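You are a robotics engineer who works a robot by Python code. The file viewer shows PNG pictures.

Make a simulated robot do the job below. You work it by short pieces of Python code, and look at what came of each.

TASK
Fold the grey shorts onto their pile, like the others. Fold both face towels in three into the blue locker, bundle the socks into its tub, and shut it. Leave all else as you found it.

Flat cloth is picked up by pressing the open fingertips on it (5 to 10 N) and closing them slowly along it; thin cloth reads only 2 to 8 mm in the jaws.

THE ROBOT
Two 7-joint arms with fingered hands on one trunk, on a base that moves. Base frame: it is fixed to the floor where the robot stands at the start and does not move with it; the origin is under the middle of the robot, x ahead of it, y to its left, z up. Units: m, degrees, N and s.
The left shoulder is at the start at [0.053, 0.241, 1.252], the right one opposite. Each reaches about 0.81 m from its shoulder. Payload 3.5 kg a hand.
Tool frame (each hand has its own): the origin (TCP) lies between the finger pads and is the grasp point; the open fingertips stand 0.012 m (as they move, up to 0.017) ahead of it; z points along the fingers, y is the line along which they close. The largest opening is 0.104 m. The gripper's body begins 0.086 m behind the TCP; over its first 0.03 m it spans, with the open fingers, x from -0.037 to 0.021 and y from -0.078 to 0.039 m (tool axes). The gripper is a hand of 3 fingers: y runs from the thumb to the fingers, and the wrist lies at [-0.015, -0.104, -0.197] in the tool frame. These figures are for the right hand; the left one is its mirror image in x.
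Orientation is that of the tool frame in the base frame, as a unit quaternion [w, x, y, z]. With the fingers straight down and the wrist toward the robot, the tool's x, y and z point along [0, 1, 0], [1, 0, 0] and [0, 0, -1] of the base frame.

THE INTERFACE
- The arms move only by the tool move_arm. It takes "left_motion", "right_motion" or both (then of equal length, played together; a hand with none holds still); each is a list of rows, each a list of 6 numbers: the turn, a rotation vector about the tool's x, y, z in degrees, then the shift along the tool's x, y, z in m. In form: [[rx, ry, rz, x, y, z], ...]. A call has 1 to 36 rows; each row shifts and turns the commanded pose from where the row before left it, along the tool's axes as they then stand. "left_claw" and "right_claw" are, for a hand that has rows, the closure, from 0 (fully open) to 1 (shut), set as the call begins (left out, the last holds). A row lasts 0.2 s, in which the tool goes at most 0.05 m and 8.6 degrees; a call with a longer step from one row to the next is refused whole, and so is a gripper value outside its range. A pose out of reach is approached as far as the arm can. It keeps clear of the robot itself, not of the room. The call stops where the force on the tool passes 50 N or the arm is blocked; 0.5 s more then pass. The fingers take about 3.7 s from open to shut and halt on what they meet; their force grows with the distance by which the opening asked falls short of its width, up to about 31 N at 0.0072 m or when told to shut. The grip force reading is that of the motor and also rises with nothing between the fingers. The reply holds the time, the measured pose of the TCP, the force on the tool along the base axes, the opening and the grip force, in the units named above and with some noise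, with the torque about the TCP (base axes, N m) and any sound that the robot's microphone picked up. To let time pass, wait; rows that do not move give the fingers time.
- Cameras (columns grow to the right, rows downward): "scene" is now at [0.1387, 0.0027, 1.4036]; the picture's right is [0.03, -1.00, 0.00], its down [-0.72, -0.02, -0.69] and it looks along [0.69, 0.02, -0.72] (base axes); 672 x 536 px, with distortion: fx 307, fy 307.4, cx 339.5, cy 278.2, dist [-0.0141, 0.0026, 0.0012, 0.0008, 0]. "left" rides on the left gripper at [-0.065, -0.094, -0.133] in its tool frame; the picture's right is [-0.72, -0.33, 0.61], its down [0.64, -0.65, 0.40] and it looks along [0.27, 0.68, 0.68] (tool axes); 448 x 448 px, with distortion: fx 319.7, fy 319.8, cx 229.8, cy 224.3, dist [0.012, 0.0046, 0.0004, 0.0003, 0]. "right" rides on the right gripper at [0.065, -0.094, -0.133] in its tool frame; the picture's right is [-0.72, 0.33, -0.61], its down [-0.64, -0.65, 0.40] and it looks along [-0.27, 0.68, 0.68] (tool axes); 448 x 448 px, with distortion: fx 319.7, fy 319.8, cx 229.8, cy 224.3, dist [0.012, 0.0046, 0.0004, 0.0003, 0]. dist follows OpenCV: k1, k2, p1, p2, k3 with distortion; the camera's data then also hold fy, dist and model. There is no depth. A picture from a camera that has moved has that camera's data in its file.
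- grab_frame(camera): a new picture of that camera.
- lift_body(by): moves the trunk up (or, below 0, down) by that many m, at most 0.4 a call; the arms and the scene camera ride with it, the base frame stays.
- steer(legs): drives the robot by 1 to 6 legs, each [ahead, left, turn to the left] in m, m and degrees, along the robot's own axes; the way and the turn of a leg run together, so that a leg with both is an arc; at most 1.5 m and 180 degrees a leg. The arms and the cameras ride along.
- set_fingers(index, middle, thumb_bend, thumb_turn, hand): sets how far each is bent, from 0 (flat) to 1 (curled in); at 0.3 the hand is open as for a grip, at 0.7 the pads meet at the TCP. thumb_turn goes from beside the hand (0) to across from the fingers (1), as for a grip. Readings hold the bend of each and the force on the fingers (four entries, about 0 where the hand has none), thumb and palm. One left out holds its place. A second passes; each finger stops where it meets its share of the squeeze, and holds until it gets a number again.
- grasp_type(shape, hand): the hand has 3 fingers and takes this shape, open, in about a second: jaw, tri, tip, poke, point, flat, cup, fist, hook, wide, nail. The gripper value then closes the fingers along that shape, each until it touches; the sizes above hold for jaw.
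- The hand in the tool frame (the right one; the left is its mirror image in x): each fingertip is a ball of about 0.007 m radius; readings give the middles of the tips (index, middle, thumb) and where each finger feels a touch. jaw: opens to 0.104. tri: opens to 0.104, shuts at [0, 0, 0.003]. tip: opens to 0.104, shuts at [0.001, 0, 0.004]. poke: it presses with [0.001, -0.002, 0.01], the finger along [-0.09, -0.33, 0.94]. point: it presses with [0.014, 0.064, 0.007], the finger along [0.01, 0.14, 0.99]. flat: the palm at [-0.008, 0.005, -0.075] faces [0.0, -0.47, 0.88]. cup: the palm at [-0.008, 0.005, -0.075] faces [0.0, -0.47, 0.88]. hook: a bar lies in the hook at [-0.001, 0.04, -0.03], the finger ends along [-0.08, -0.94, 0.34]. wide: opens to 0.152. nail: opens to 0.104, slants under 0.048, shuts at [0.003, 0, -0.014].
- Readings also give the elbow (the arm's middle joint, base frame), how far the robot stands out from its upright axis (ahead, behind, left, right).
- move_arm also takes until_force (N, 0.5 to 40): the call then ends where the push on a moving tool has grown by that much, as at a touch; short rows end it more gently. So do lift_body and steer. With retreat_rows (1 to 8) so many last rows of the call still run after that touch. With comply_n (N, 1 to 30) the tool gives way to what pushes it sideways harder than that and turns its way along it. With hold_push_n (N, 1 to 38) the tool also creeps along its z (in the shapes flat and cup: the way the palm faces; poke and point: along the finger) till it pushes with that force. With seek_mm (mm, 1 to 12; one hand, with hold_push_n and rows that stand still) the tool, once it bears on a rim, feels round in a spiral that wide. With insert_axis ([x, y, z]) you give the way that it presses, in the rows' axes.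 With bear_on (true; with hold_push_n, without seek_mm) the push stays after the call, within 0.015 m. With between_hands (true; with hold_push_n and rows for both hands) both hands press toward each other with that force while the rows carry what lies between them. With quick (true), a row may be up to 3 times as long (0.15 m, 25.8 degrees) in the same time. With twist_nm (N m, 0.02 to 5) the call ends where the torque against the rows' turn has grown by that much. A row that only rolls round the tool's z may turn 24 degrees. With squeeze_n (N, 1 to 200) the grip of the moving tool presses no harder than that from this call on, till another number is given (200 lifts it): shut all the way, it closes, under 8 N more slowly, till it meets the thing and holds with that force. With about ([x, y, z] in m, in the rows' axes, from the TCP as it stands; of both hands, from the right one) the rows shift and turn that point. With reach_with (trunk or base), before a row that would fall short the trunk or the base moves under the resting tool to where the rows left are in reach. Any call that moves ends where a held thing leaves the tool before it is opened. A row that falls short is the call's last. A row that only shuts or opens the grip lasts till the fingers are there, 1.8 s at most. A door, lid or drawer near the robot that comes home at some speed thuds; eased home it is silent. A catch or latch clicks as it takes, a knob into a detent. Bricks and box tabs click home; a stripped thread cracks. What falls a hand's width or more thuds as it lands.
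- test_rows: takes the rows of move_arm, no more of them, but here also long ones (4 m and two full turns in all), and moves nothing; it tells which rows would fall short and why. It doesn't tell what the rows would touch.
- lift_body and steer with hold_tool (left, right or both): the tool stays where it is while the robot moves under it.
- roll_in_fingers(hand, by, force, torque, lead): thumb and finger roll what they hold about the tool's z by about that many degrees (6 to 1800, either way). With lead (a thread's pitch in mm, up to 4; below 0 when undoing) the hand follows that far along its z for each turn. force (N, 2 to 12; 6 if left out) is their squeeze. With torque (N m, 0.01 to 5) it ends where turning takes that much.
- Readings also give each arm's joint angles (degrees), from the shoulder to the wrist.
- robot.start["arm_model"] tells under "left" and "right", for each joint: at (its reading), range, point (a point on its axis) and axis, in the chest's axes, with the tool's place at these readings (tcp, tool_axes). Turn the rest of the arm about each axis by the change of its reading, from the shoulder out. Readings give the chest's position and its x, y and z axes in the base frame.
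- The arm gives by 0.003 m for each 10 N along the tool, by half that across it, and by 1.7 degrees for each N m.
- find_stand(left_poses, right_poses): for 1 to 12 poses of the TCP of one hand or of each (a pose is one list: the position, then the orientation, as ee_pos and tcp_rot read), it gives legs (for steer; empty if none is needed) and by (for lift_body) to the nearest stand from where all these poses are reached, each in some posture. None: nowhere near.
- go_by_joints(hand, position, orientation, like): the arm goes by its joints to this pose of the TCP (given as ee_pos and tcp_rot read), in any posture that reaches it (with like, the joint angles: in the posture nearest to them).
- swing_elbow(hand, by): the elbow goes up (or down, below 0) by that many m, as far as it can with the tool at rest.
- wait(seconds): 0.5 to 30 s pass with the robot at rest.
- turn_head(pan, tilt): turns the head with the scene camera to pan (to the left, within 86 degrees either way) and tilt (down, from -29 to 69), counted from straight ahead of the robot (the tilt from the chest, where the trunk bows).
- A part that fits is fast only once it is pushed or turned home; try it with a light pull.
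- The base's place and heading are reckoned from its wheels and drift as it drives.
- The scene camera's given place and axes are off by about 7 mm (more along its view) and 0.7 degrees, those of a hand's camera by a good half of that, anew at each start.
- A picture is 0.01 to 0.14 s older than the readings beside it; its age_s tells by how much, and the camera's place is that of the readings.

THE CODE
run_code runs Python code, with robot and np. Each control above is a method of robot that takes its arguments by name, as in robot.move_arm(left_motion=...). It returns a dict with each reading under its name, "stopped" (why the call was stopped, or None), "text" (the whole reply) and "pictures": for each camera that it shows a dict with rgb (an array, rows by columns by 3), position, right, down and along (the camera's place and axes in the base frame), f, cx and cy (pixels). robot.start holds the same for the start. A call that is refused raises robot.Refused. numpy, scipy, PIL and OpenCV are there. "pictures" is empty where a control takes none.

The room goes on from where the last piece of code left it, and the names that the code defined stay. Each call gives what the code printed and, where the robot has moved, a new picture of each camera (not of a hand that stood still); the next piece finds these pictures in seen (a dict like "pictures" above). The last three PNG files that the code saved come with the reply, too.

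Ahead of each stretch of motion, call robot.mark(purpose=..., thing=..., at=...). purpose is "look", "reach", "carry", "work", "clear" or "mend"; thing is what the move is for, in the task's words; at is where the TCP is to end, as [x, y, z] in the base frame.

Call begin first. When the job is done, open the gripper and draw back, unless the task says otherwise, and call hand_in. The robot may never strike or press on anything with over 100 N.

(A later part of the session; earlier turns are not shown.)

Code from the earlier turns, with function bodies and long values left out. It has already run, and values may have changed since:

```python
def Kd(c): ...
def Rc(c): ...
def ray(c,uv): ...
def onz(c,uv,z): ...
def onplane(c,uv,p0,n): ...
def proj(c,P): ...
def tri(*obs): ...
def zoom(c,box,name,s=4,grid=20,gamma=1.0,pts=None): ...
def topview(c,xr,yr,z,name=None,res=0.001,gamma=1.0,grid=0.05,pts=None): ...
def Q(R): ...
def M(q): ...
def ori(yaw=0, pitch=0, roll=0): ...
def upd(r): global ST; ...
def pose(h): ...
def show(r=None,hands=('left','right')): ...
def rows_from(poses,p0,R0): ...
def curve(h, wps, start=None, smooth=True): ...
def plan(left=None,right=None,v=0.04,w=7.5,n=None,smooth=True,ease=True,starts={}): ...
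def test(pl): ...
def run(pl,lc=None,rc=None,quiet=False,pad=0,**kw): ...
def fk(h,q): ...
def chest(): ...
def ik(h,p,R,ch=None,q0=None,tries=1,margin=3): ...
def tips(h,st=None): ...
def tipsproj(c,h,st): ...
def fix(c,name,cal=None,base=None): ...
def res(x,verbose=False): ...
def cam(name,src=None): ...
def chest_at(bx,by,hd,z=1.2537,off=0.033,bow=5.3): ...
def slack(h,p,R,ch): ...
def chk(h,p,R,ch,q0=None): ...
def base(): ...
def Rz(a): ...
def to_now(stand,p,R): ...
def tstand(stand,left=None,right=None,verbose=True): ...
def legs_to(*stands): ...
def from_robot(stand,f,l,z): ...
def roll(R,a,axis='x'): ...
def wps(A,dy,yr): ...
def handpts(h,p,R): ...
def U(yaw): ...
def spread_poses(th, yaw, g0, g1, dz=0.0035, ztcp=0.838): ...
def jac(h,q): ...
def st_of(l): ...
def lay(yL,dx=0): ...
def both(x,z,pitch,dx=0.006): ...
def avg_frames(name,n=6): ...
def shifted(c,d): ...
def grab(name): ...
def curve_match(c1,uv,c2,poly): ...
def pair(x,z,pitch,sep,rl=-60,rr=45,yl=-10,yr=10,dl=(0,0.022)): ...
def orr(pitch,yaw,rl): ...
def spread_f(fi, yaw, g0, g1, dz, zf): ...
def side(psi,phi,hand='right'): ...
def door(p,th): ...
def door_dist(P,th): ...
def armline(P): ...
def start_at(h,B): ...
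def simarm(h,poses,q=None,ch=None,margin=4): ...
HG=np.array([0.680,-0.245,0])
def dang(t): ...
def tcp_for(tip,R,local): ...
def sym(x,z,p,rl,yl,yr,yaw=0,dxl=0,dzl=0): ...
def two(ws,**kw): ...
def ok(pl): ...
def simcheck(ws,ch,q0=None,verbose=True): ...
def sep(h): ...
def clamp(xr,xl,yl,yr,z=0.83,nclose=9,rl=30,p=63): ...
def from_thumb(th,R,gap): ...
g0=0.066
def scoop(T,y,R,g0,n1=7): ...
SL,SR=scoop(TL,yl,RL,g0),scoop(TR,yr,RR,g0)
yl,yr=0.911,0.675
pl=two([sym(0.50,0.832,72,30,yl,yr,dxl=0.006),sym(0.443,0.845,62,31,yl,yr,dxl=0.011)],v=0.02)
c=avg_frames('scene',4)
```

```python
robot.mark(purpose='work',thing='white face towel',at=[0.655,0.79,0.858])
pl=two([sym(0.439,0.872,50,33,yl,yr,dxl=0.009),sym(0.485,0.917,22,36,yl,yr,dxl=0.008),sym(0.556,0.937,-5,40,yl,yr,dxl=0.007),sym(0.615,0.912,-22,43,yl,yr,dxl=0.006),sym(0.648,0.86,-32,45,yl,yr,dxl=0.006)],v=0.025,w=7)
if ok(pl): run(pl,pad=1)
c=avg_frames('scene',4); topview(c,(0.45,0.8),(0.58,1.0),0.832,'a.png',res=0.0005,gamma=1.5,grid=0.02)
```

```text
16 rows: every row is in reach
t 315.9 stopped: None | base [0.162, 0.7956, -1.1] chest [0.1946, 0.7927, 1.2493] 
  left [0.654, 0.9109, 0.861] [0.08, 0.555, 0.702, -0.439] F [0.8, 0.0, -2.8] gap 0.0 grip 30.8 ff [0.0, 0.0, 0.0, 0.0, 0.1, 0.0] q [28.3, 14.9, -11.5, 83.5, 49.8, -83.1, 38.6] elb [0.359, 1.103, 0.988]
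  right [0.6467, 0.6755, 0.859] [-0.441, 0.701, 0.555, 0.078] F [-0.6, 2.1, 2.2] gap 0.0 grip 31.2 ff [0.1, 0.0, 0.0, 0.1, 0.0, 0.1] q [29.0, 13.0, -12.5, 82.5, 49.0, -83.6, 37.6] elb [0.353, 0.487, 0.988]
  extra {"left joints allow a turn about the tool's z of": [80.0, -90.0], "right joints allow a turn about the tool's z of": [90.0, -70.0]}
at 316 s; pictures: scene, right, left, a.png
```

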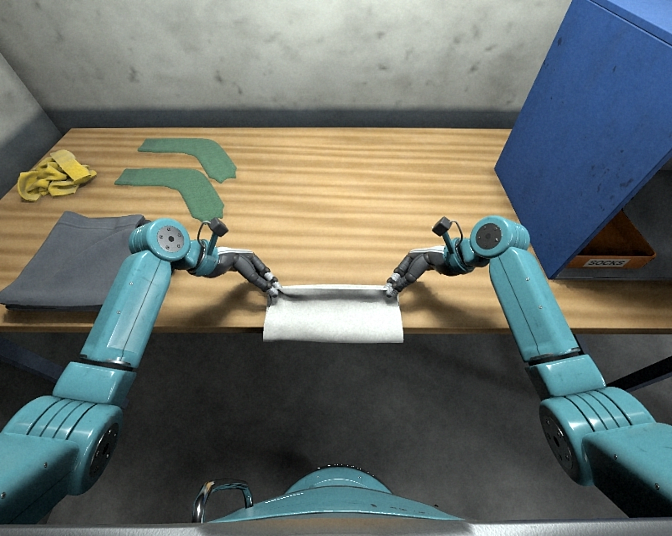

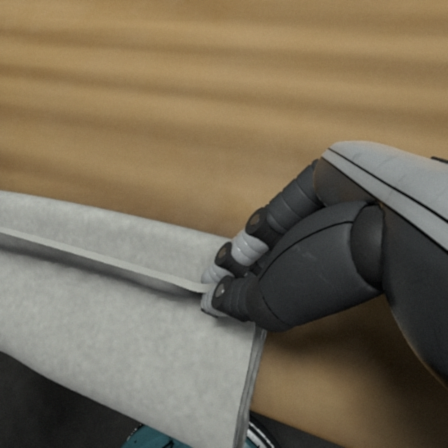

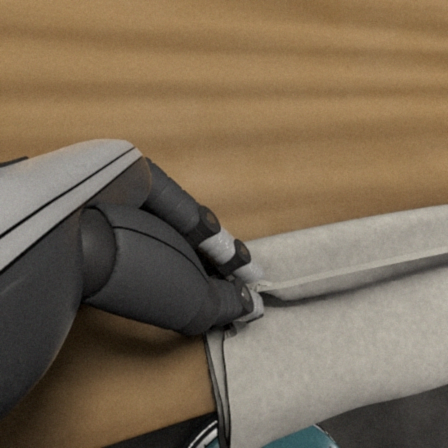

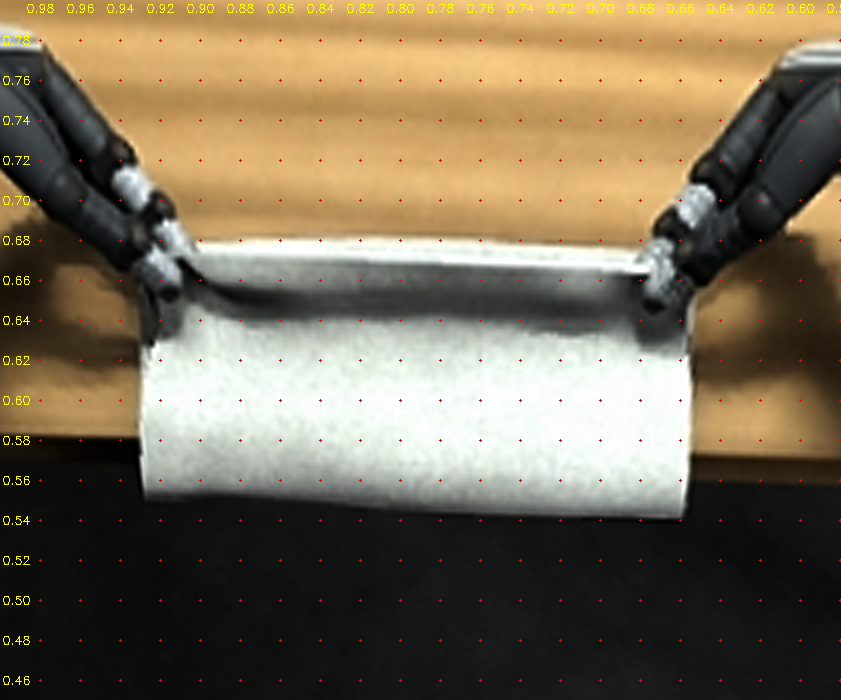

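```python
cl=avg_frames('left',4);cr=avg_frames('right',4)
zoom(c,(250,270,420,360),'a.png',s=7,gamma=1.5)
zoom(cl,(150,190,448,448),'b.png',s=3.5)
zoom(cr,(0,170,300,448),'c.png',s=3.5)
poly=[(264,340),(300,340.5),(340,342),(402,343)]
for uv in [(300,421),(400,394)]: print(curve_match(cl,uv,c,poly))
for uv in [(30,365),(110,405)]: print(curve_match(cr,uv,c,poly))
```

```text
(array([0.5617, 0.8788, 0.8079]), array([290., 340.]), [[-0.3, 0.4], [0.1, -0.1]])
(array([0.5559, 0.8034, 0.8111]), array([328., 342.]), [[-0.2, 0.3], [0.1, -0.1]])
(array([0.5562, 0.8198, 0.8117]), array([319., 341.]), [[-0.2, -0.4], [0.1, 0.1]])
(array([0.5517, 0.745 , 0.8132]), array([357., 342.]), [[0.1, 0.1], [-0.0, -0.0]])
at 316 s; pictures: a.png, b.png, c.png
```

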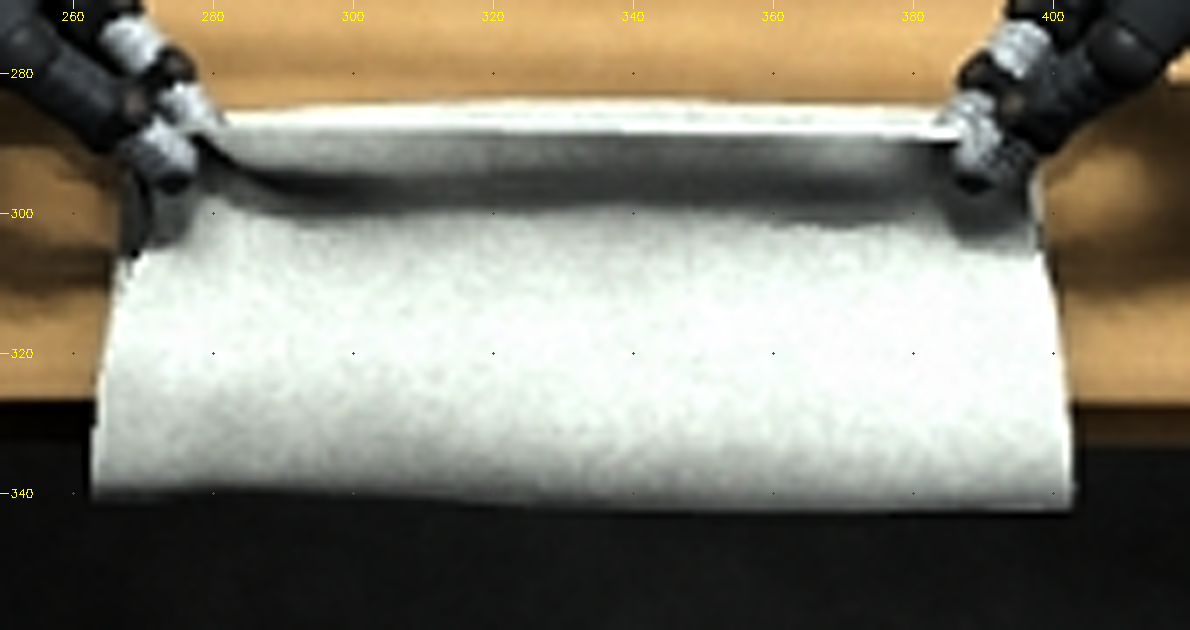

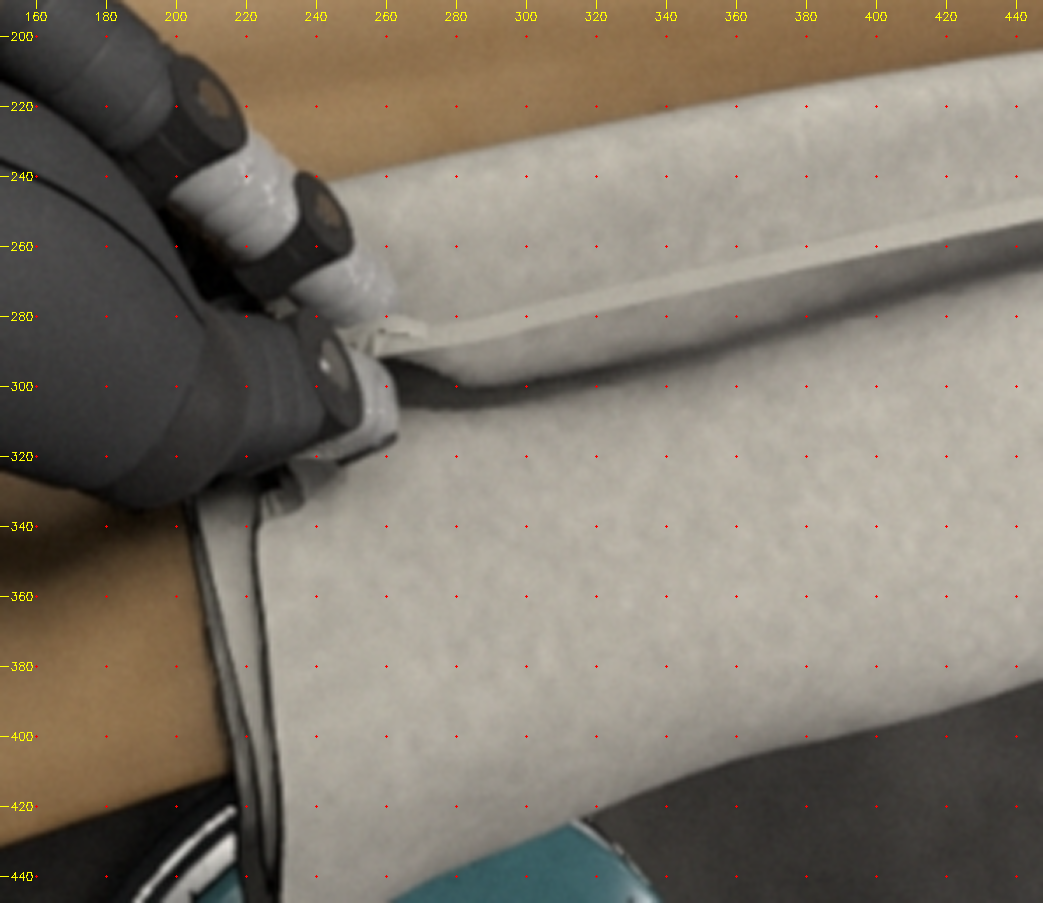

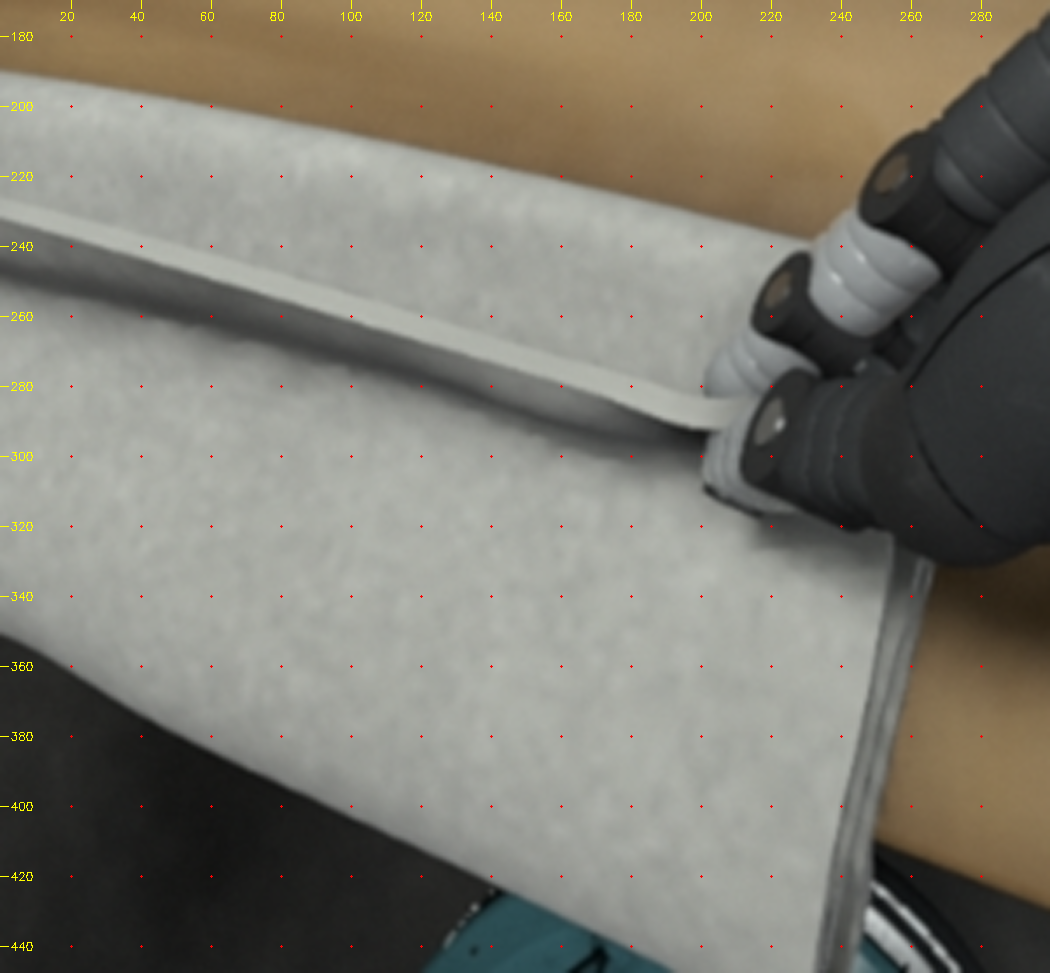

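```python
run(two([sym(0.654,0.859,-35,45,yl,yr,dxl=0.006)],n=1),quiet=True)
robot.mark(purpose='clear',thing='white face towel',at=[0.66,0.79,0.90])
run(two([sym(0.656,0.863,-35,45,yl,yr,dxl=0.006)],n=3,ease=False),lc=0.45,rc=0.45,quiet=True)
pl=two([sym(0.672,0.885,-33,45,yl+0.035,yr-0.035,dxl=0.006),sym(0.64,0.935,-5,40,yl+0.05,yr-0.05,dxl=0.006),sym(0.55,0.915,35,33,yl+0.03,yr-0.03,dxl=0.006),sym(0.505,0.85,62,30,yl+0.005,yr-0.005,dxl=0.006),sym(0.512,0.818,68,30,yl-0.01,yr+0.01,dxl=0.008)],v=0.04,w=8)
if ok(pl): run(pl)
c=avg_frames('scene',4); topview(c,(0.45,0.8),(0.58,1.0),0.832,'a.png',res=0.0005,gamma=1.5,grid=0.02)
```

```text
16 rows: every row is in reach
t 321.3 stopped: None | base [0.162, 0.7956, -1.1] chest [0.1944, 0.7927, 1.2502] 
  left [0.5197, 0.9005, 0.8169] [0.534, 0.666, 0.466, 0.234] F [-0.3, 1.3, -0.8] gap 0.0571 grip 0.1 ff [0.0, 0.0, 0.1, 0.1, 0.0, 0.0] q [-11.4, 22.0, -35.9, 80.0, 23.0, 55.3, -0.9] elb [0.16, 1.131, 0.968]
  right [0.5115, 0.685, 0.8175] [0.231, 0.463, 0.667, 0.536] F [1.3, 0.4, 3.5] gap 0.0568 grip 0.0 ff [0.0, 0.0, 0.0, 0.0, 0.0, 0.0] q [-9.4, 23.9, -40.4, 80.0, 25.6, 55.8, -2.1] elb [0.157, 0.448, 0.969]
  extra {"left joints allow a turn about the tool's z of": [120.0, -80.0], "right joints allow a turn about the tool's z of": [80.0, -130.0]}
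at 321 s; pictures: scene, right, left, a.png
```

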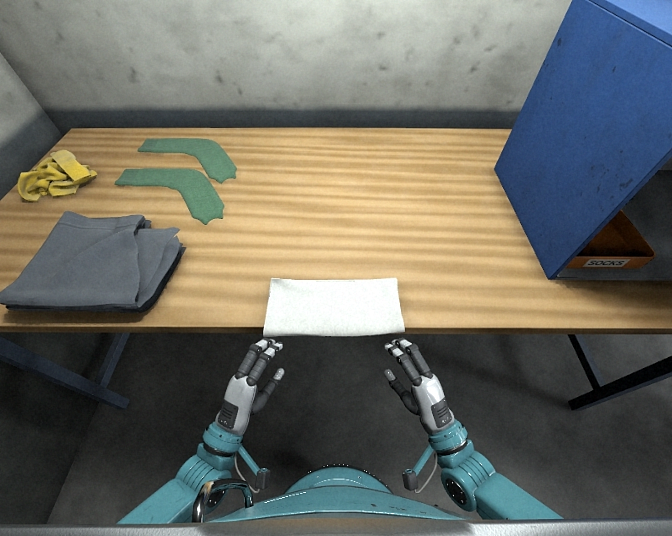

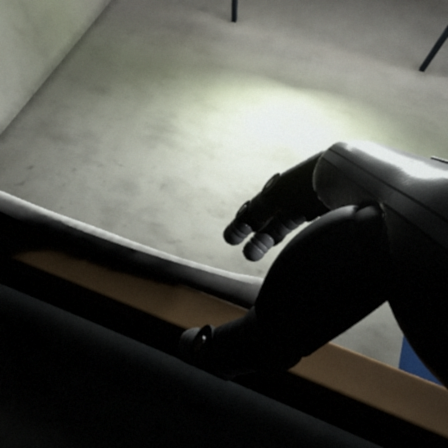

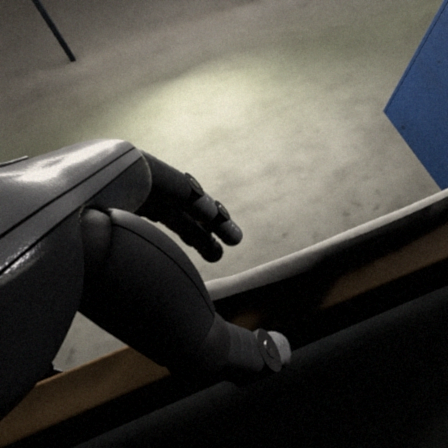

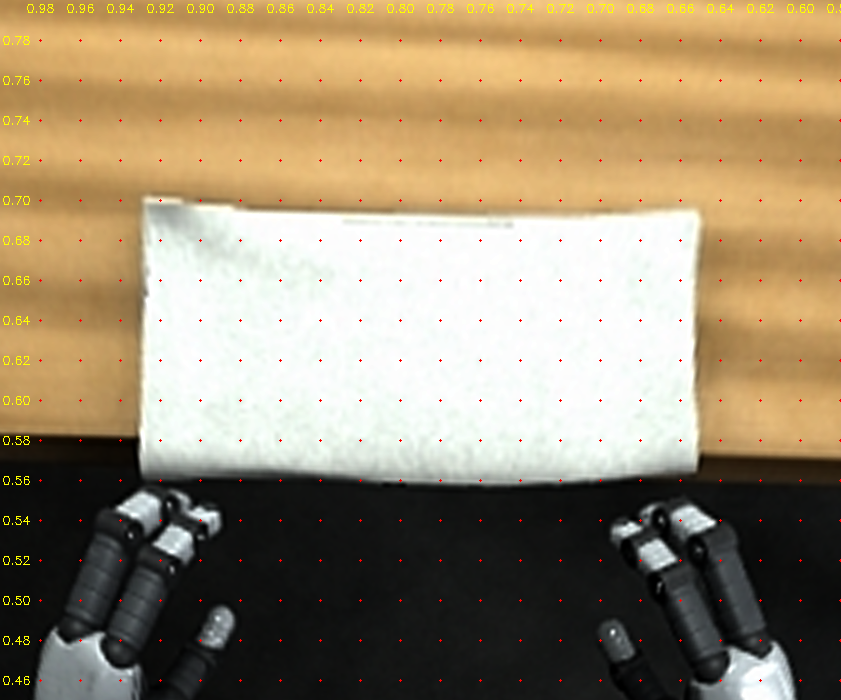

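```python
def asym(x,z,p,yl,yr,rL=30,rR=0,dxl=0,dzl=0,yaw=0):
    return (np.array([x+dxl,yl,z+dzl]),Rz(yaw)@orr(p,0,-rL)),(np.array([x,yr,z]),Rz(yaw)@orr(p,0,rR))
gl,gr=0.882,0.700
for rR in (0,8):
    ok(two([asym(0.545,0.82,68,gl,gr,rR=rR),asym(0.575,0.824,68,gl,gr,rR=rR),asym(0.57,0.835,68,gl,gr,rR=rR),asym(0.585,0.90,60,gl,gr,rR=rR),asym(0.59,0.98,52,gl,gr,rR=rR)]))
yc=-0.068
def lockerW(rR,xn=0.875):
    a,b_=yc+0.091,yc-0.091
    return [asym(0.70,0.975,52,a,b_,rR=rR),asym(xn+0.07,0.96,52,a,b_,rR=rR),asym(xn+0.065,0.92,50,a,b_,rR=rR),asym(xn+0.018,0.852,45,a,b_,rR=rR),asym(xn-0.04,0.875,45,a,b_,rR=rR),asym(0.66,0.93,45,a,b_,rR=rR)]
def clear_locker(h,P,p,R):
    pts=np.vstack([np.linspace(P[3],P[5],8),handpts(h,p,R)]); 
    dd=door_dist(pts,100).min()
    ins=pts[pts[:,0]>0.66]
    return dd,(ins[:,1].min()+0.231 if len(ins) else 9),(0.307-ins[:,1].max() if len(ins) else 9)
for B in [(0.27,0.05,0),(0.27,0.10,-8),(0.27,0.15,-15),(0.29,0.12,-12)]:
    W=lockerW(5); ch=chest_at(*B,1.25,0.033,5.5); print(B)
    st={h:start_at(h,B) for h in('left','right')}
    pl=two(W,starts=st)
    for h in('left','right'):
        res=simarm(h,pl[h][1],ch=ch)
        cc=np.array([clear_locker(h,P,p,R) for (q,P),(p,R) in zip(res,pl[h][1])]); E=np.array([P[3] for q,P in res])
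        print(' ',h,'slack',np.round([slack(h,*w[0 if h=='left' else 1],ch) for w in W],2),'door,rwall,lwall',cc.min(0).round(3),'elbow',E.min(0).round(2),E.max(0).round(2))
```

```text
10 rows: every row is in reach
9 rows: every row is in reach
(0.27, 0.05, 0)
  left slack [0.35 0.53 0.54 0.54 0.49 0.35] door,rwall,lwall [0.248 0.248 0.137] elbow [0.2  0.21 0.95] [0.5  0.39 1.01]
  right slack [0.28 0.48 0.49 0.49 0.43 0.28] door,rwall,lwall [0.    0.035 0.413] elbow [ 0.17 -0.33  0.95] [ 0.45 -0.14  1.  ]
(0.27, 0.1, -8)
  left slack [0.36 0.52 0.53 0.53 0.48 0.36] door,rwall,lwall [0.248 0.248 0.137] elbow [0.21 0.23 0.96] [0.5  0.43 1.  ]
  right slack [0.31 0.51 0.52 0.52 0.46 0.3 ] door,rwall,lwall [0.037 0.035 0.413] elbow [ 0.17 -0.28  0.95] [ 0.45 -0.15  1.  ]
(0.27, 0.15, -15)
  left slack [0.37 0.51 0.53 0.53 0.48 0.37] door,rwall,lwall [0.248 0.248 0.137] elbow [0.24 0.24 0.95] [0.5  0.48 1.  ]
  right slack [0.34 0.54 0.55 0.55 0.49 0.33] door,rwall,lwall [0.036 0.035 0.413] elbow [ 0.15 -0.23  0.95] [ 0.45 -0.16  1.04]
(0.29, 0.12, -12)
  left slack [0.35 0.5  0.51 0.52 0.47 0.36] door,rwall,lwall [0.248 0.248 0.139] elbow [0.23 0.25 0.96] [0.5  0.45 1.01]
  right slack [0.31 0.51 0.52 0.52 0.46 0.31] door,rwall,lwall [0.037 0.035 0.413] elbow [ 0.17 -0.25  0.95] [ 0.45 -0.16  1.  ]
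at 321 s; pictures: scene
```

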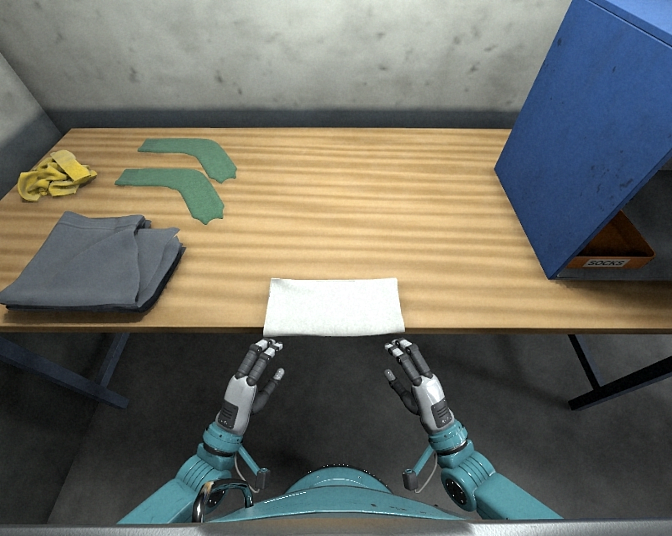

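```python
def from_finger(h,f,R,gap): return np.array(f,float)-R@[0.011 if h=='left' else -0.011,gap/2+0.0075,0.004]
def deep_clamp(gl,gr,eL,eR,g0=0.057,rL=30,rR=0,p=68,land=0.006,zf=0.836,go=True):
    # eL,eR: table edge x at the two grips
    RL,RR=orr(p,0,-rL),orr(p,0,rR); Wl=[];Wr=[];out={}
    for h,R,y,e in(('left',RL,gl,eL),('right',RR,gr,eR)):
        yy=y+(R@[0.011 if h=='left' else -0.011,0,0.004])[1]
        w=[(from_finger(h,[e-0.012,yy,0.853],R,g0),R),(from_finger(h,[e+land+0.002,yy,0.848],R,g0),R),(from_finger(h,[e+land,yy,zf+0.002],R,g0),R)]
        n=int(np.ceil(g0/0.0056)); S=[]
        xe=e-0.0065+(0.006 if abs(R[2,0])>0.1 else 0)
        for i in range(1,n+1):
            u=i/n; S.append((from_finger(h,[(e+land+ (0.004 if abs(R[2,0])>0.1 else 0))*(1-u)+xe*u,yy,zf-0.001*u],R,max(g0-0.0056*i,0)),R))
        out[h]=(w,S)
        print(h,'thumb path',np.array([q+R@[0,-(max(g0-0.0056*(i+1),0)/2+0.0075),0.003] for i,(q,R) in enumerate(S)])[::3].round(3).tolist(),'end',S[-1][0].round(3))
    pl=plan(left=out['left'][0],right=out['right'][0],v=0.02,w=7)
    if not ok(pl) or not go: return
    run(pl,quiet=True)
    pl={h:(rows_from(out[h][1],*pose(h)),out[h][1]) for h in out}
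    run(pl,lc=1,rc=1,pad=3)
    print(sep('left'),sep('right'),tips('left').round(3),tips('right').round(3))
gl,gr=0.875,0.7195
deep_clamp(gl,gr,0.5848,0.580,go=False)
```

```text
left thumb path [[0.563, 0.874, 0.777], [0.566, 0.874, 0.792], [0.57, 0.874, 0.807], [0.573, 0.874, 0.823]] end [0.573 0.875 0.831]
right thumb path [[0.559, 0.72, 0.775], [0.562, 0.72, 0.79], [0.565, 0.72, 0.805], [0.568, 0.72, 0.821]] end [0.567 0.72  0.83 ]
7 rows: every row is in reach
at 321 s; pictures: scene
```

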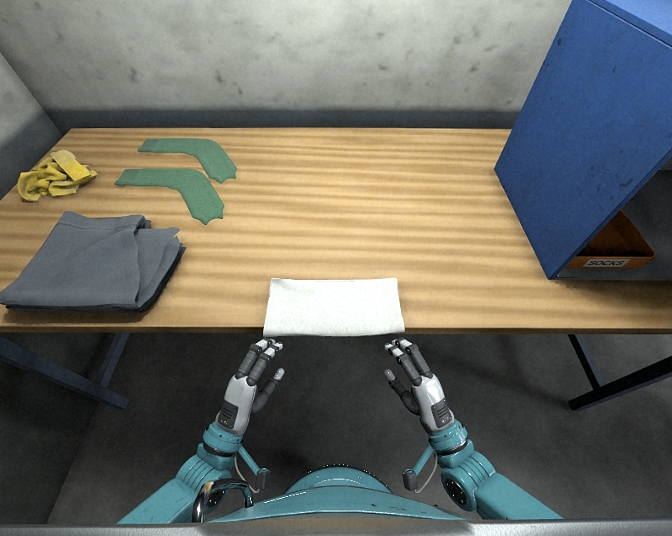

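```python
robot.mark(purpose='reach',thing='white face towel',at=[0.57,0.797,0.83])
deep_clamp(gl,gr,0.5848,0.580,land=0.008)
c=avg_frames('scene',4); topview(c,(0.45,0.8),(0.58,1.0),0.832,'a.png',res=0.0005,gamma=1.5,grid=0.02)
```

```text
left thumb path [[0.565, 0.874, 0.777], [0.568, 0.874, 0.792], [0.571, 0.874, 0.807], [0.574, 0.874, 0.823]] end [0.573 0.875 0.831]
right thumb path [[0.561, 0.72, 0.775], [0.563, 0.72, 0.79], [0.566, 0.72, 0.805], [0.568, 0.72, 0.821]] end [0.567 0.72  0.83 ]
7 rows: every row is in reach
t 326.4 stopped: None | base [0.162, 0.7956, -1.1] chest [0.1939, 0.7928, 1.2503] 
  left [0.5733, 0.8753, 0.832] [0.53, 0.671, 0.464, 0.231] F [-0.5, 0.8, 2.2] gap 0.0 grip 31.1 ff [0.0, 0.1, 0.0, 0.0, 0.0, 0.0] q [-4.7, 18.7, -35.6, 79.9, 23.3, 47.1, -1.0] elb [0.192, 1.114, 0.958]
  right [0.5669, 0.7194, 0.8316] [0.397, 0.586, 0.586, 0.395] F [2.3, 1.0, 7.5] gap 0.0 grip 30.7 ff [0.0, 0.1, 0.0, 0.0, 0.1, 0.0] q [-11.4, -0.4, -31.0, 78.7, 32.4, 51.6, -39.1] elb [0.147, 0.57, 0.953]
  extra {'left_mean force': [-0.23, 0.86, 1.81], 'right_mean force': [2.71, 0.66, 6.18], "left joints allow a turn about the tool's z of": [320.0, -60.0], "right joints allow a turn about the tool's z of": [0.0, -270.0]}
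[0.0169 0.0201] [0.0188 0.0194] [[0.576 0.867 0.836]
 [0.584 0.881 0.835]
 [0.571 0.874 0.821]] [[0.576 0.726 0.837]
 [0.575 0.707 0.834]
 [0.568 0.719 0.821]]
at 326 s; pictures: scene, right, left, a.png
```

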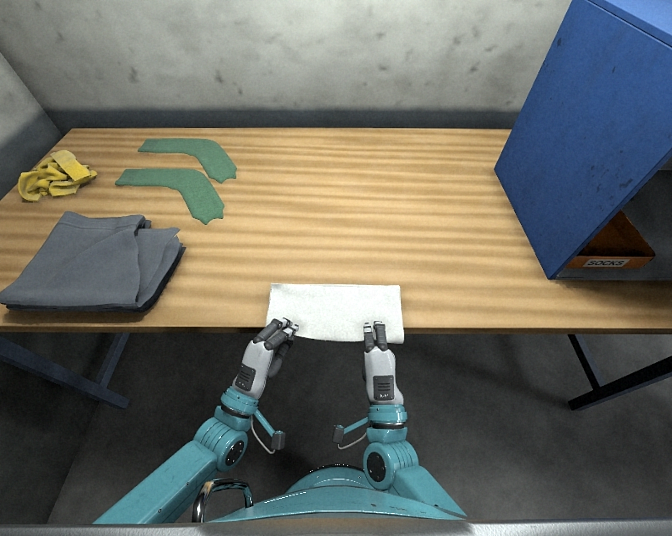

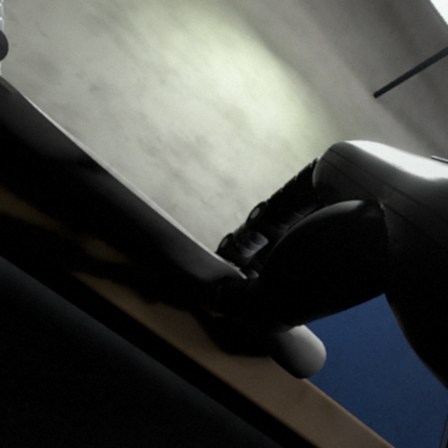

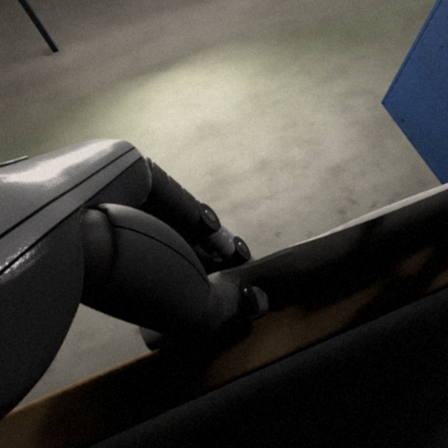

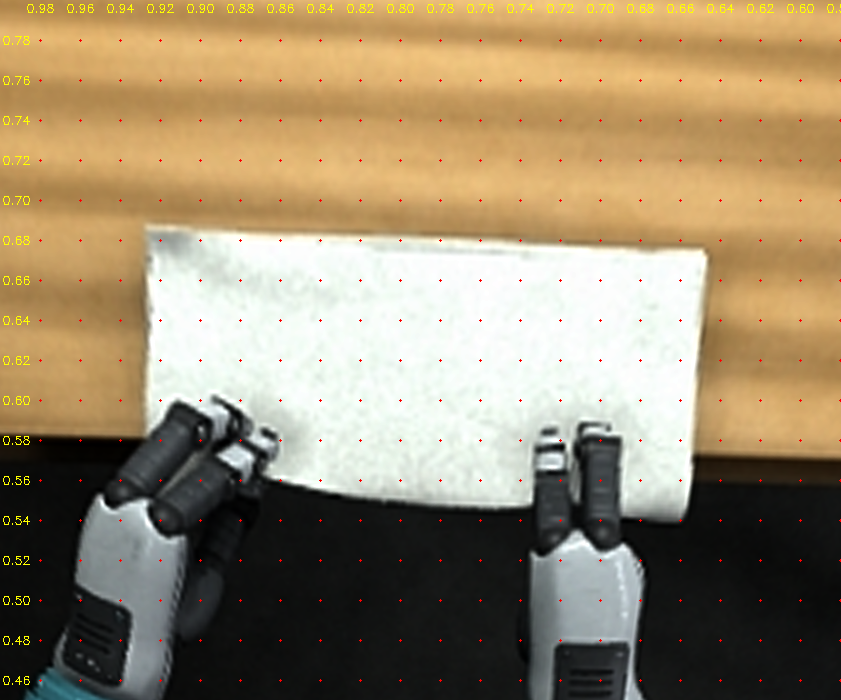

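```python
robot.mark(purpose='carry',thing='white face towel',at=[0.585,0.797,0.975])
pl=two([asym(0.572,0.88,66,gl,gr,dxl=0.005),asym(0.585,0.975,58,gl,gr,dxl=0.004)],v=0.025)
if ok(pl): run(pl,pad=2); print(sep('left'),sep('right'))
```

```text
7 rows: every row is in reach
t 329.1 stopped: None | base [0.162, 0.7956, -1.1] chest [0.1945, 0.7927, 1.2495] 
  left [0.5892, 0.8755, 0.9742] [0.492, 0.687, 0.507, 0.169] F [-0.3, 0.8, -1.4] gap 0.0 grip 30.9 ff [0.0, 0.0, 0.0, 0.1, 0.1, 0.0] q [-15.5, 14.4, -18.5, 122.3, 31.5, 0.8, -9.8] elb [0.14, 1.1, 0.963]
  right [0.5852, 0.7193, 0.9722] [0.343, 0.617, 0.619, 0.344] F [1.5, 0.0, 1.5] gap 0.0 grip 31.0 ff [0.0, 0.0, 0.0, 0.0, 0.0, 0.0] q [-5.8, 13.3, -45.6, 120.8, 96.8, 46.2, -103.6] elb [0.171, 0.503, 0.951]
  extra {'left_mean force': [-0.58, 0.55, -1.51], 'right_mean force': [1.71, 0.04, 1.61], "left joints allow a turn about the tool's z of": [140.0, -10.0], "right joints allow a turn about the tool's z of": [20.0, -70.0]}
[0.017  0.0201] [0.0192 0.0208]
at 329 s; pictures: scene, right, left
```

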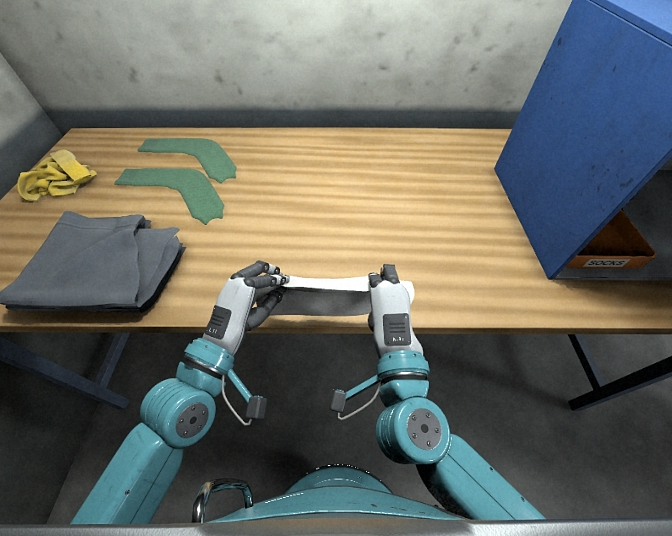

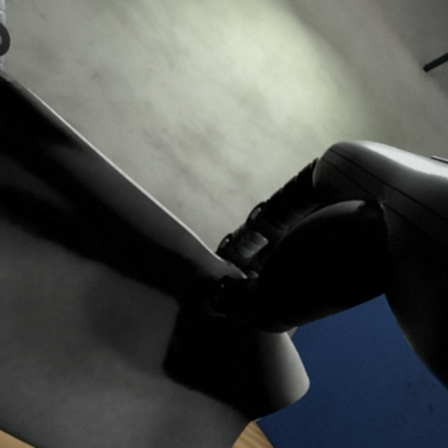

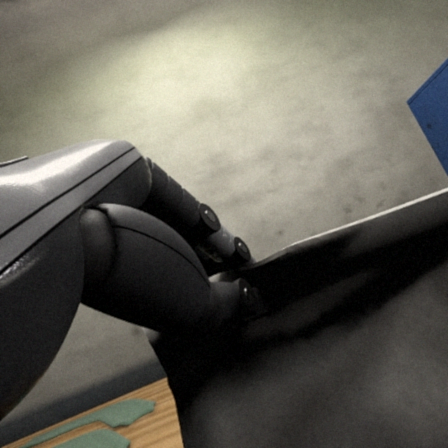

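```python
c=grab('scene'); print(onz(c,(550,279),0.8206))
robot.mark(purpose='carry',thing='white face towel',at=[0.667,0.04,0.975])
lg=legs_to((0.165,0.17,-5),(0.25,0.11,-10)); print(lg)
r=upd(robot.steer(legs=lg)); show(r)
```

```text
[0.6902 0.2994 0.8206]
[[0.0363, -0.6247, -3.9], [0.0921, -0.0484, -5.0]]
t 335.6 stopped: None | base [0.2497, 0.117, -9.4] chest [0.2814, 0.1135, 1.2496] 
  left [0.6841, 0.1355, 0.974] [0.505, 0.723, 0.454, 0.132] F [-0.4, 0.7, -1.8] gap 0.0 grip 30.7 ff [0.1, 0.0, 0.0, 0.0, 0.0, 0.0] q [-15.5, 14.4, -18.6, 122.2, 31.5, 0.9, -9.8] elb [0.274, 0.426, 0.963]
  right [0.6572, -0.0184, 0.9725] [0.366, 0.664, 0.572, 0.315] F [1.8, -0.2, 1.2] gap 0.0 grip 31.1 ff [0.0, 0.0, 0.0, 0.1, 0.0, 0.0] q [-5.8, 13.2, -45.5, 121.0, 97.9, 46.2, -104.6] elb [0.215, -0.169, 0.951]
at 336 s; pictures: scene, right, left
```

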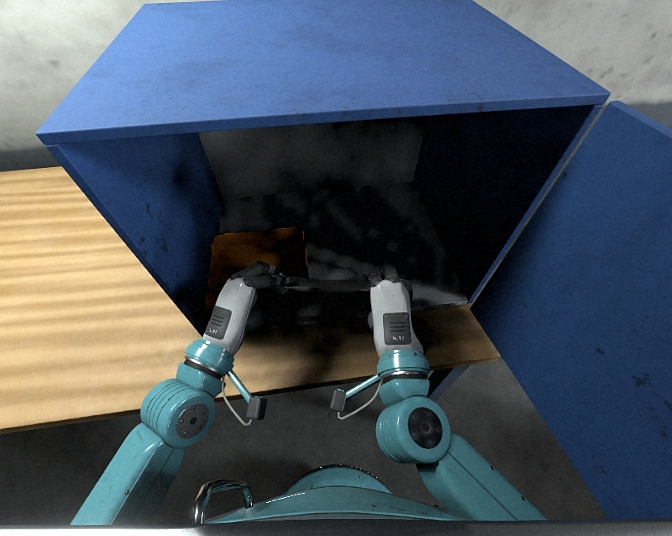

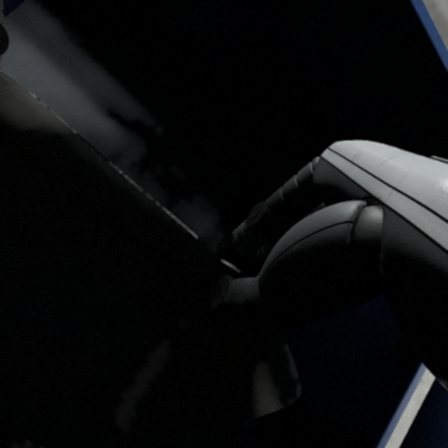

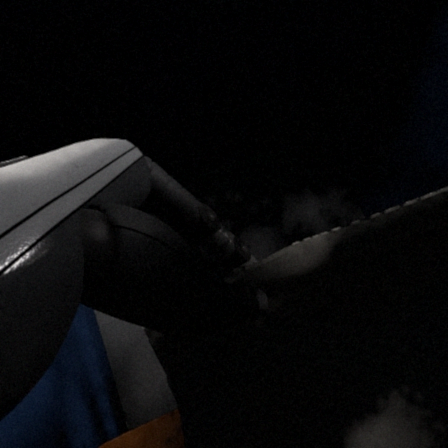

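```python
c=avg_frames('scene',12)
zoom(c,(170,160,520,380),'a.png',s=4,gamma=0.45)
topview(c,(0.55,1.15),(-0.35,0.40),0.827,'b.png',res=0.0007,gamma=0.45,grid=0.05)
print(onz(c,[(37,134),(609,95)],1.238).round(3))
```

```text
[[ 0.69   0.312  1.238]
 [ 0.669 -0.244  1.238]]
at 337 s; pictures: a.png, b.png
```

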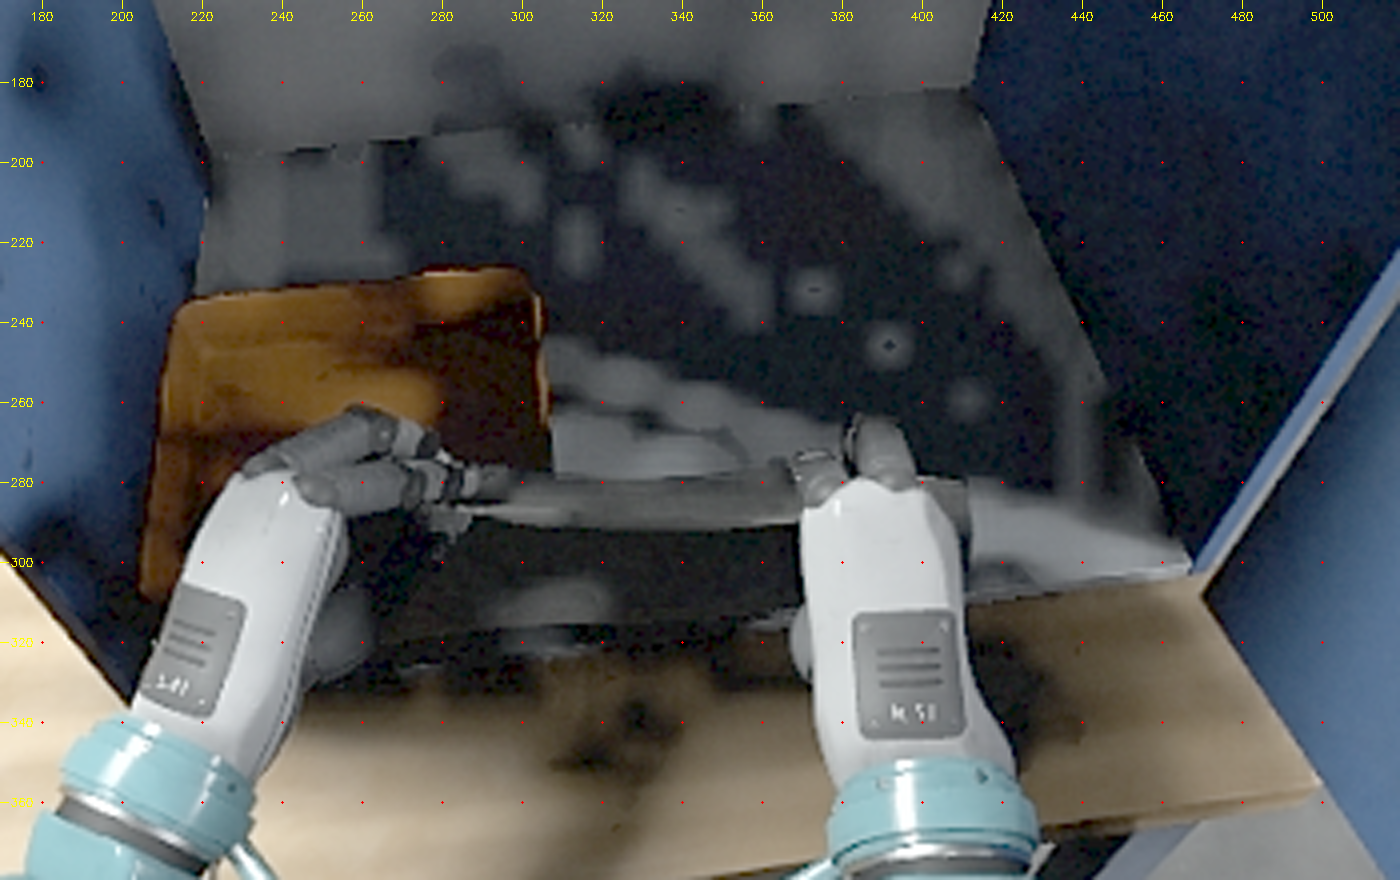

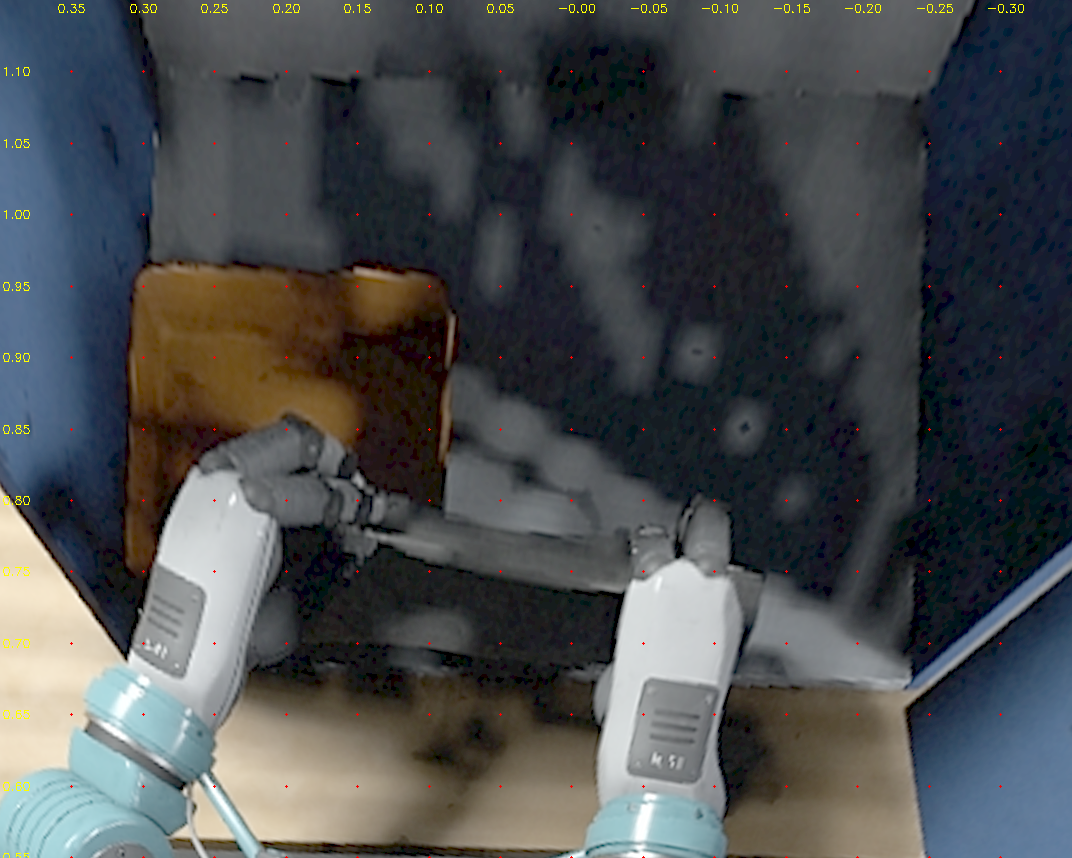

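```python
D=onz(c,[(471,308),(498,357),(560,452),(605,519)],0.826); print(D.round(3), onz(c,[(612,103),(670,137)],1.238).round(3))
HG_old=HG.copy(); print(HG)
d=D[-1]-D[0]; print('door dir',np.degrees(np.arctan2(d[1],d[0])))
def clear2(h,P,p,R):
    pts=np.vstack([np.linspace(P[3],P[5],8),np.linspace(P[1],P[3],5),handpts(h,p,R)])
    n=np.array([-d[1],d[0],0])/np.linalg.norm(d[:2]); n*=np.sign(n[1])
    out=pts[(pts[:,0]<0.68)&(pts[:,0]>0.08)]; ins=pts[pts[:,0]>0.64]
    return ((out-D[0])@n).min(),(ins[:,1].min()+0.238 if len(ins) else 9),(0.30-ins[:,1].max() if len(ins) else 9)
a_,b_=0.0065,-0.149
def lw(x,z,p,dy=0): return asym(x,z,p,a_+dy,b_+dy,dxl=0.006)
for B in [(0.32,0.117,-9.4),(0.32,0.13,-14)]:
    W=[lw(0.75,0.975,58),lw(1.02,0.965,60),lw(1.015,0.935,58),lw(0.975,0.895,52),lw(0.915,0.855,46),lw(0.87,0.885,40),lw(0.74,0.95,35)]
    ch=chest_at(*B,1.25,0.033,5.5); print(B)
    pl=two(W,starts={h:start_at(h,B) for h in('left','right')})
    for h in('left','right'):
        res=simarm(h,pl[h][1],ch=ch)
        cc=np.array([clear2(h,P,p,R) for (q,P),(p,R) in zip(res,pl[h][1])]); E=np.array([P[3] for q,P in res])
        print(' ',h,'slack',np.round([slack(h,*w[0 if h=='left' else 1],ch) for w in W],2),'door,rwall,lwall',cc.min(0).round(3),'elbow',E.min(0).round(2),E.max(0).round(2))
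```

```text
[[ 0.656 -0.237  0.826]
 [ 0.546 -0.242  0.826]
 [ 0.382 -0.266  0.826]
 [ 0.293 -0.28   0.826]] [[ 0.653 -0.235  1.238]
 [ 0.588 -0.242  1.238]]
[ 0.68  -0.245  0.   ]
door dir -173.22175312409573
(0.32, 0.117, -9.4)
  left slack [0.39 0.56 0.57 0.55 0.53 0.47 0.36] door,rwall,lwall [0.25  0.238 0.083] elbow [0.32 0.24 0.96] [0.6  0.4  1.03]
  right slack [0.32 0.54 0.55 0.53 0.5  0.43 0.29] door,rwall,lwall [-0.088  0.047  0.333] elbow [ 0.28 -0.36  0.96] [ 0.53 -0.19  1.06]
(0.32, 0.13, -14)
  left slack [0.38 0.55 0.56 0.54 0.52 0.46 0.35] door,rwall,lwall [0.25  0.238 0.074] elbow [0.33 0.24 0.96] [0.6  0.41 1.02]
  right slack [0.34 0.56 0.57 0.54 0.51 0.45 0.31] door,rwall,lwall [-0.086  0.053  0.35 ] elbow [ 0.26 -0.36  0.96] [ 0.53 -0.18  1.07]
at 337 s; pictures: none, as the robot has not moved
```

```python
def simprint(pl,ch=None,every=1,hands=('right',),q={}):
    for h in hands:
        res=simarm(h,pl[h][1],ch=ch,q=q.get(h))
        for i,((qq,P),(p,R)) in enumerate(zip(res,pl[h][1])):
            if i%every==0 or i==len(res)-1: print(h,i,p.round(3),'elb',P[3].round(3),'wr',P[5].round(3),'clr',np.round(clear2(h,P,p,R),3),qq.round(0))
    return res
W=[asym(0.74,0.985,58,0.085,-0.07,dxl=0.016,yaw=-5),lw(0.85,0.98,58,0.015),lw(0.95,0.97,60)]
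pl=two(W,v=0.03); res=simprint(pl,every=2,hands=('left','right')); ok(pl)
```

```text
left 0 [0.695 0.128 0.977] elb [0.28  0.411 0.958] wr [0.519 0.266 0.974] clr [0.401 0.359 0.092] [-14.  12. -18. 121.  31.  -1. -10.]
left 2 [0.738 0.097 0.984] elb [0.31  0.355 0.946] wr [0.557 0.228 0.982] clr [0.371 0.328 0.124] [ -6.   2. -18. 115.  28.  -6. -13.]
left 4 [0.783 0.065 0.984] elb [0.345 0.307 0.947] wr [0.596 0.189 0.982] clr [0.327 0.297 0.144] [  2.  -6. -17. 105.  25.  -6. -15.]
left 6 [0.828 0.033 0.982] elb [0.384 0.267 0.959] wr [0.637 0.149 0.98 ] clr [0.282 0.265 0.181] [ 11. -12. -15.  92.  22.  -2. -17.]
left 8 [0.882 0.015 0.978] elb [0.439 0.253 0.977] wr [0.689 0.127 0.974] clr [0.38  0.247 0.155] [ 22. -13. -14.  76.  23.   4. -16.]
left 10 [0.941 0.007 0.972] elb [0.509 0.257 1.012] wr [0.747 0.119 0.964] clr [0.389 0.239 0.122] [ 38. -10. -18.  53.  26.  15. -10.]
left 11 [0.956 0.006 0.97 ] elb [0.527 0.255 1.027] wr [0.762 0.118 0.961] clr [0.41  0.238 0.123] [ 42.  -9. -20.  45.  26.  19.  -7.]
right 0 [ 0.67  -0.026  0.975] elb [ 0.224 -0.174  0.951] wr [ 0.447 -0.01   0.992] clr [0.113 0.21  0.328] [  -4.   14.  -44.  121.  101.   45. -106.]
right 2 [ 0.72  -0.058  0.984] elb [ 0.264 -0.198  0.953] wr [ 0.497 -0.05   1.   ] clr [0.085 0.159 0.354] [   4.   17.  -39.  118.  113.   40. -108.]
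right 4 [ 0.77  -0.09   0.984] elb [ 0.302 -0.221  0.963] wr [ 0.547 -0.091  1.   ] clr [0.057 0.124 0.388] [  12.   20.  -35.  110.  121.   34. -106.]
right 6 [ 0.82  -0.123  0.982] elb [ 0.338 -0.236  0.976] wr [ 0.597 -0.133  0.998] clr [0.038 0.089 0.354] [  20.   21.  -32.   99.  125.   26. -102.]
right 8 [ 0.877 -0.14   0.978] elb [ 0.381 -0.217  0.985] wr [ 0.654 -0.155  0.992] clr [0.052 0.07  0.375] [ 28.  16. -28.  84. 117.  15. -95.]
right 10 [ 0.936 -0.149  0.972] elb [ 0.44  -0.106  1.004] wr [ 0.712 -0.164  0.981] clr [0.079 0.061 0.384] [  35.  -11.   10.   62.   99.  -15. -113.]
right 11 [ 0.95  -0.149  0.97 ] elb [ 0.457 -0.101  1.019] wr [ 0.727 -0.164  0.978] clr [0.091 0.061 0.384] [  40.  -13.   16.   56.  104.  -18. -122.]
12 rows: every row is in reach
at 337 s; pictures: scene
```

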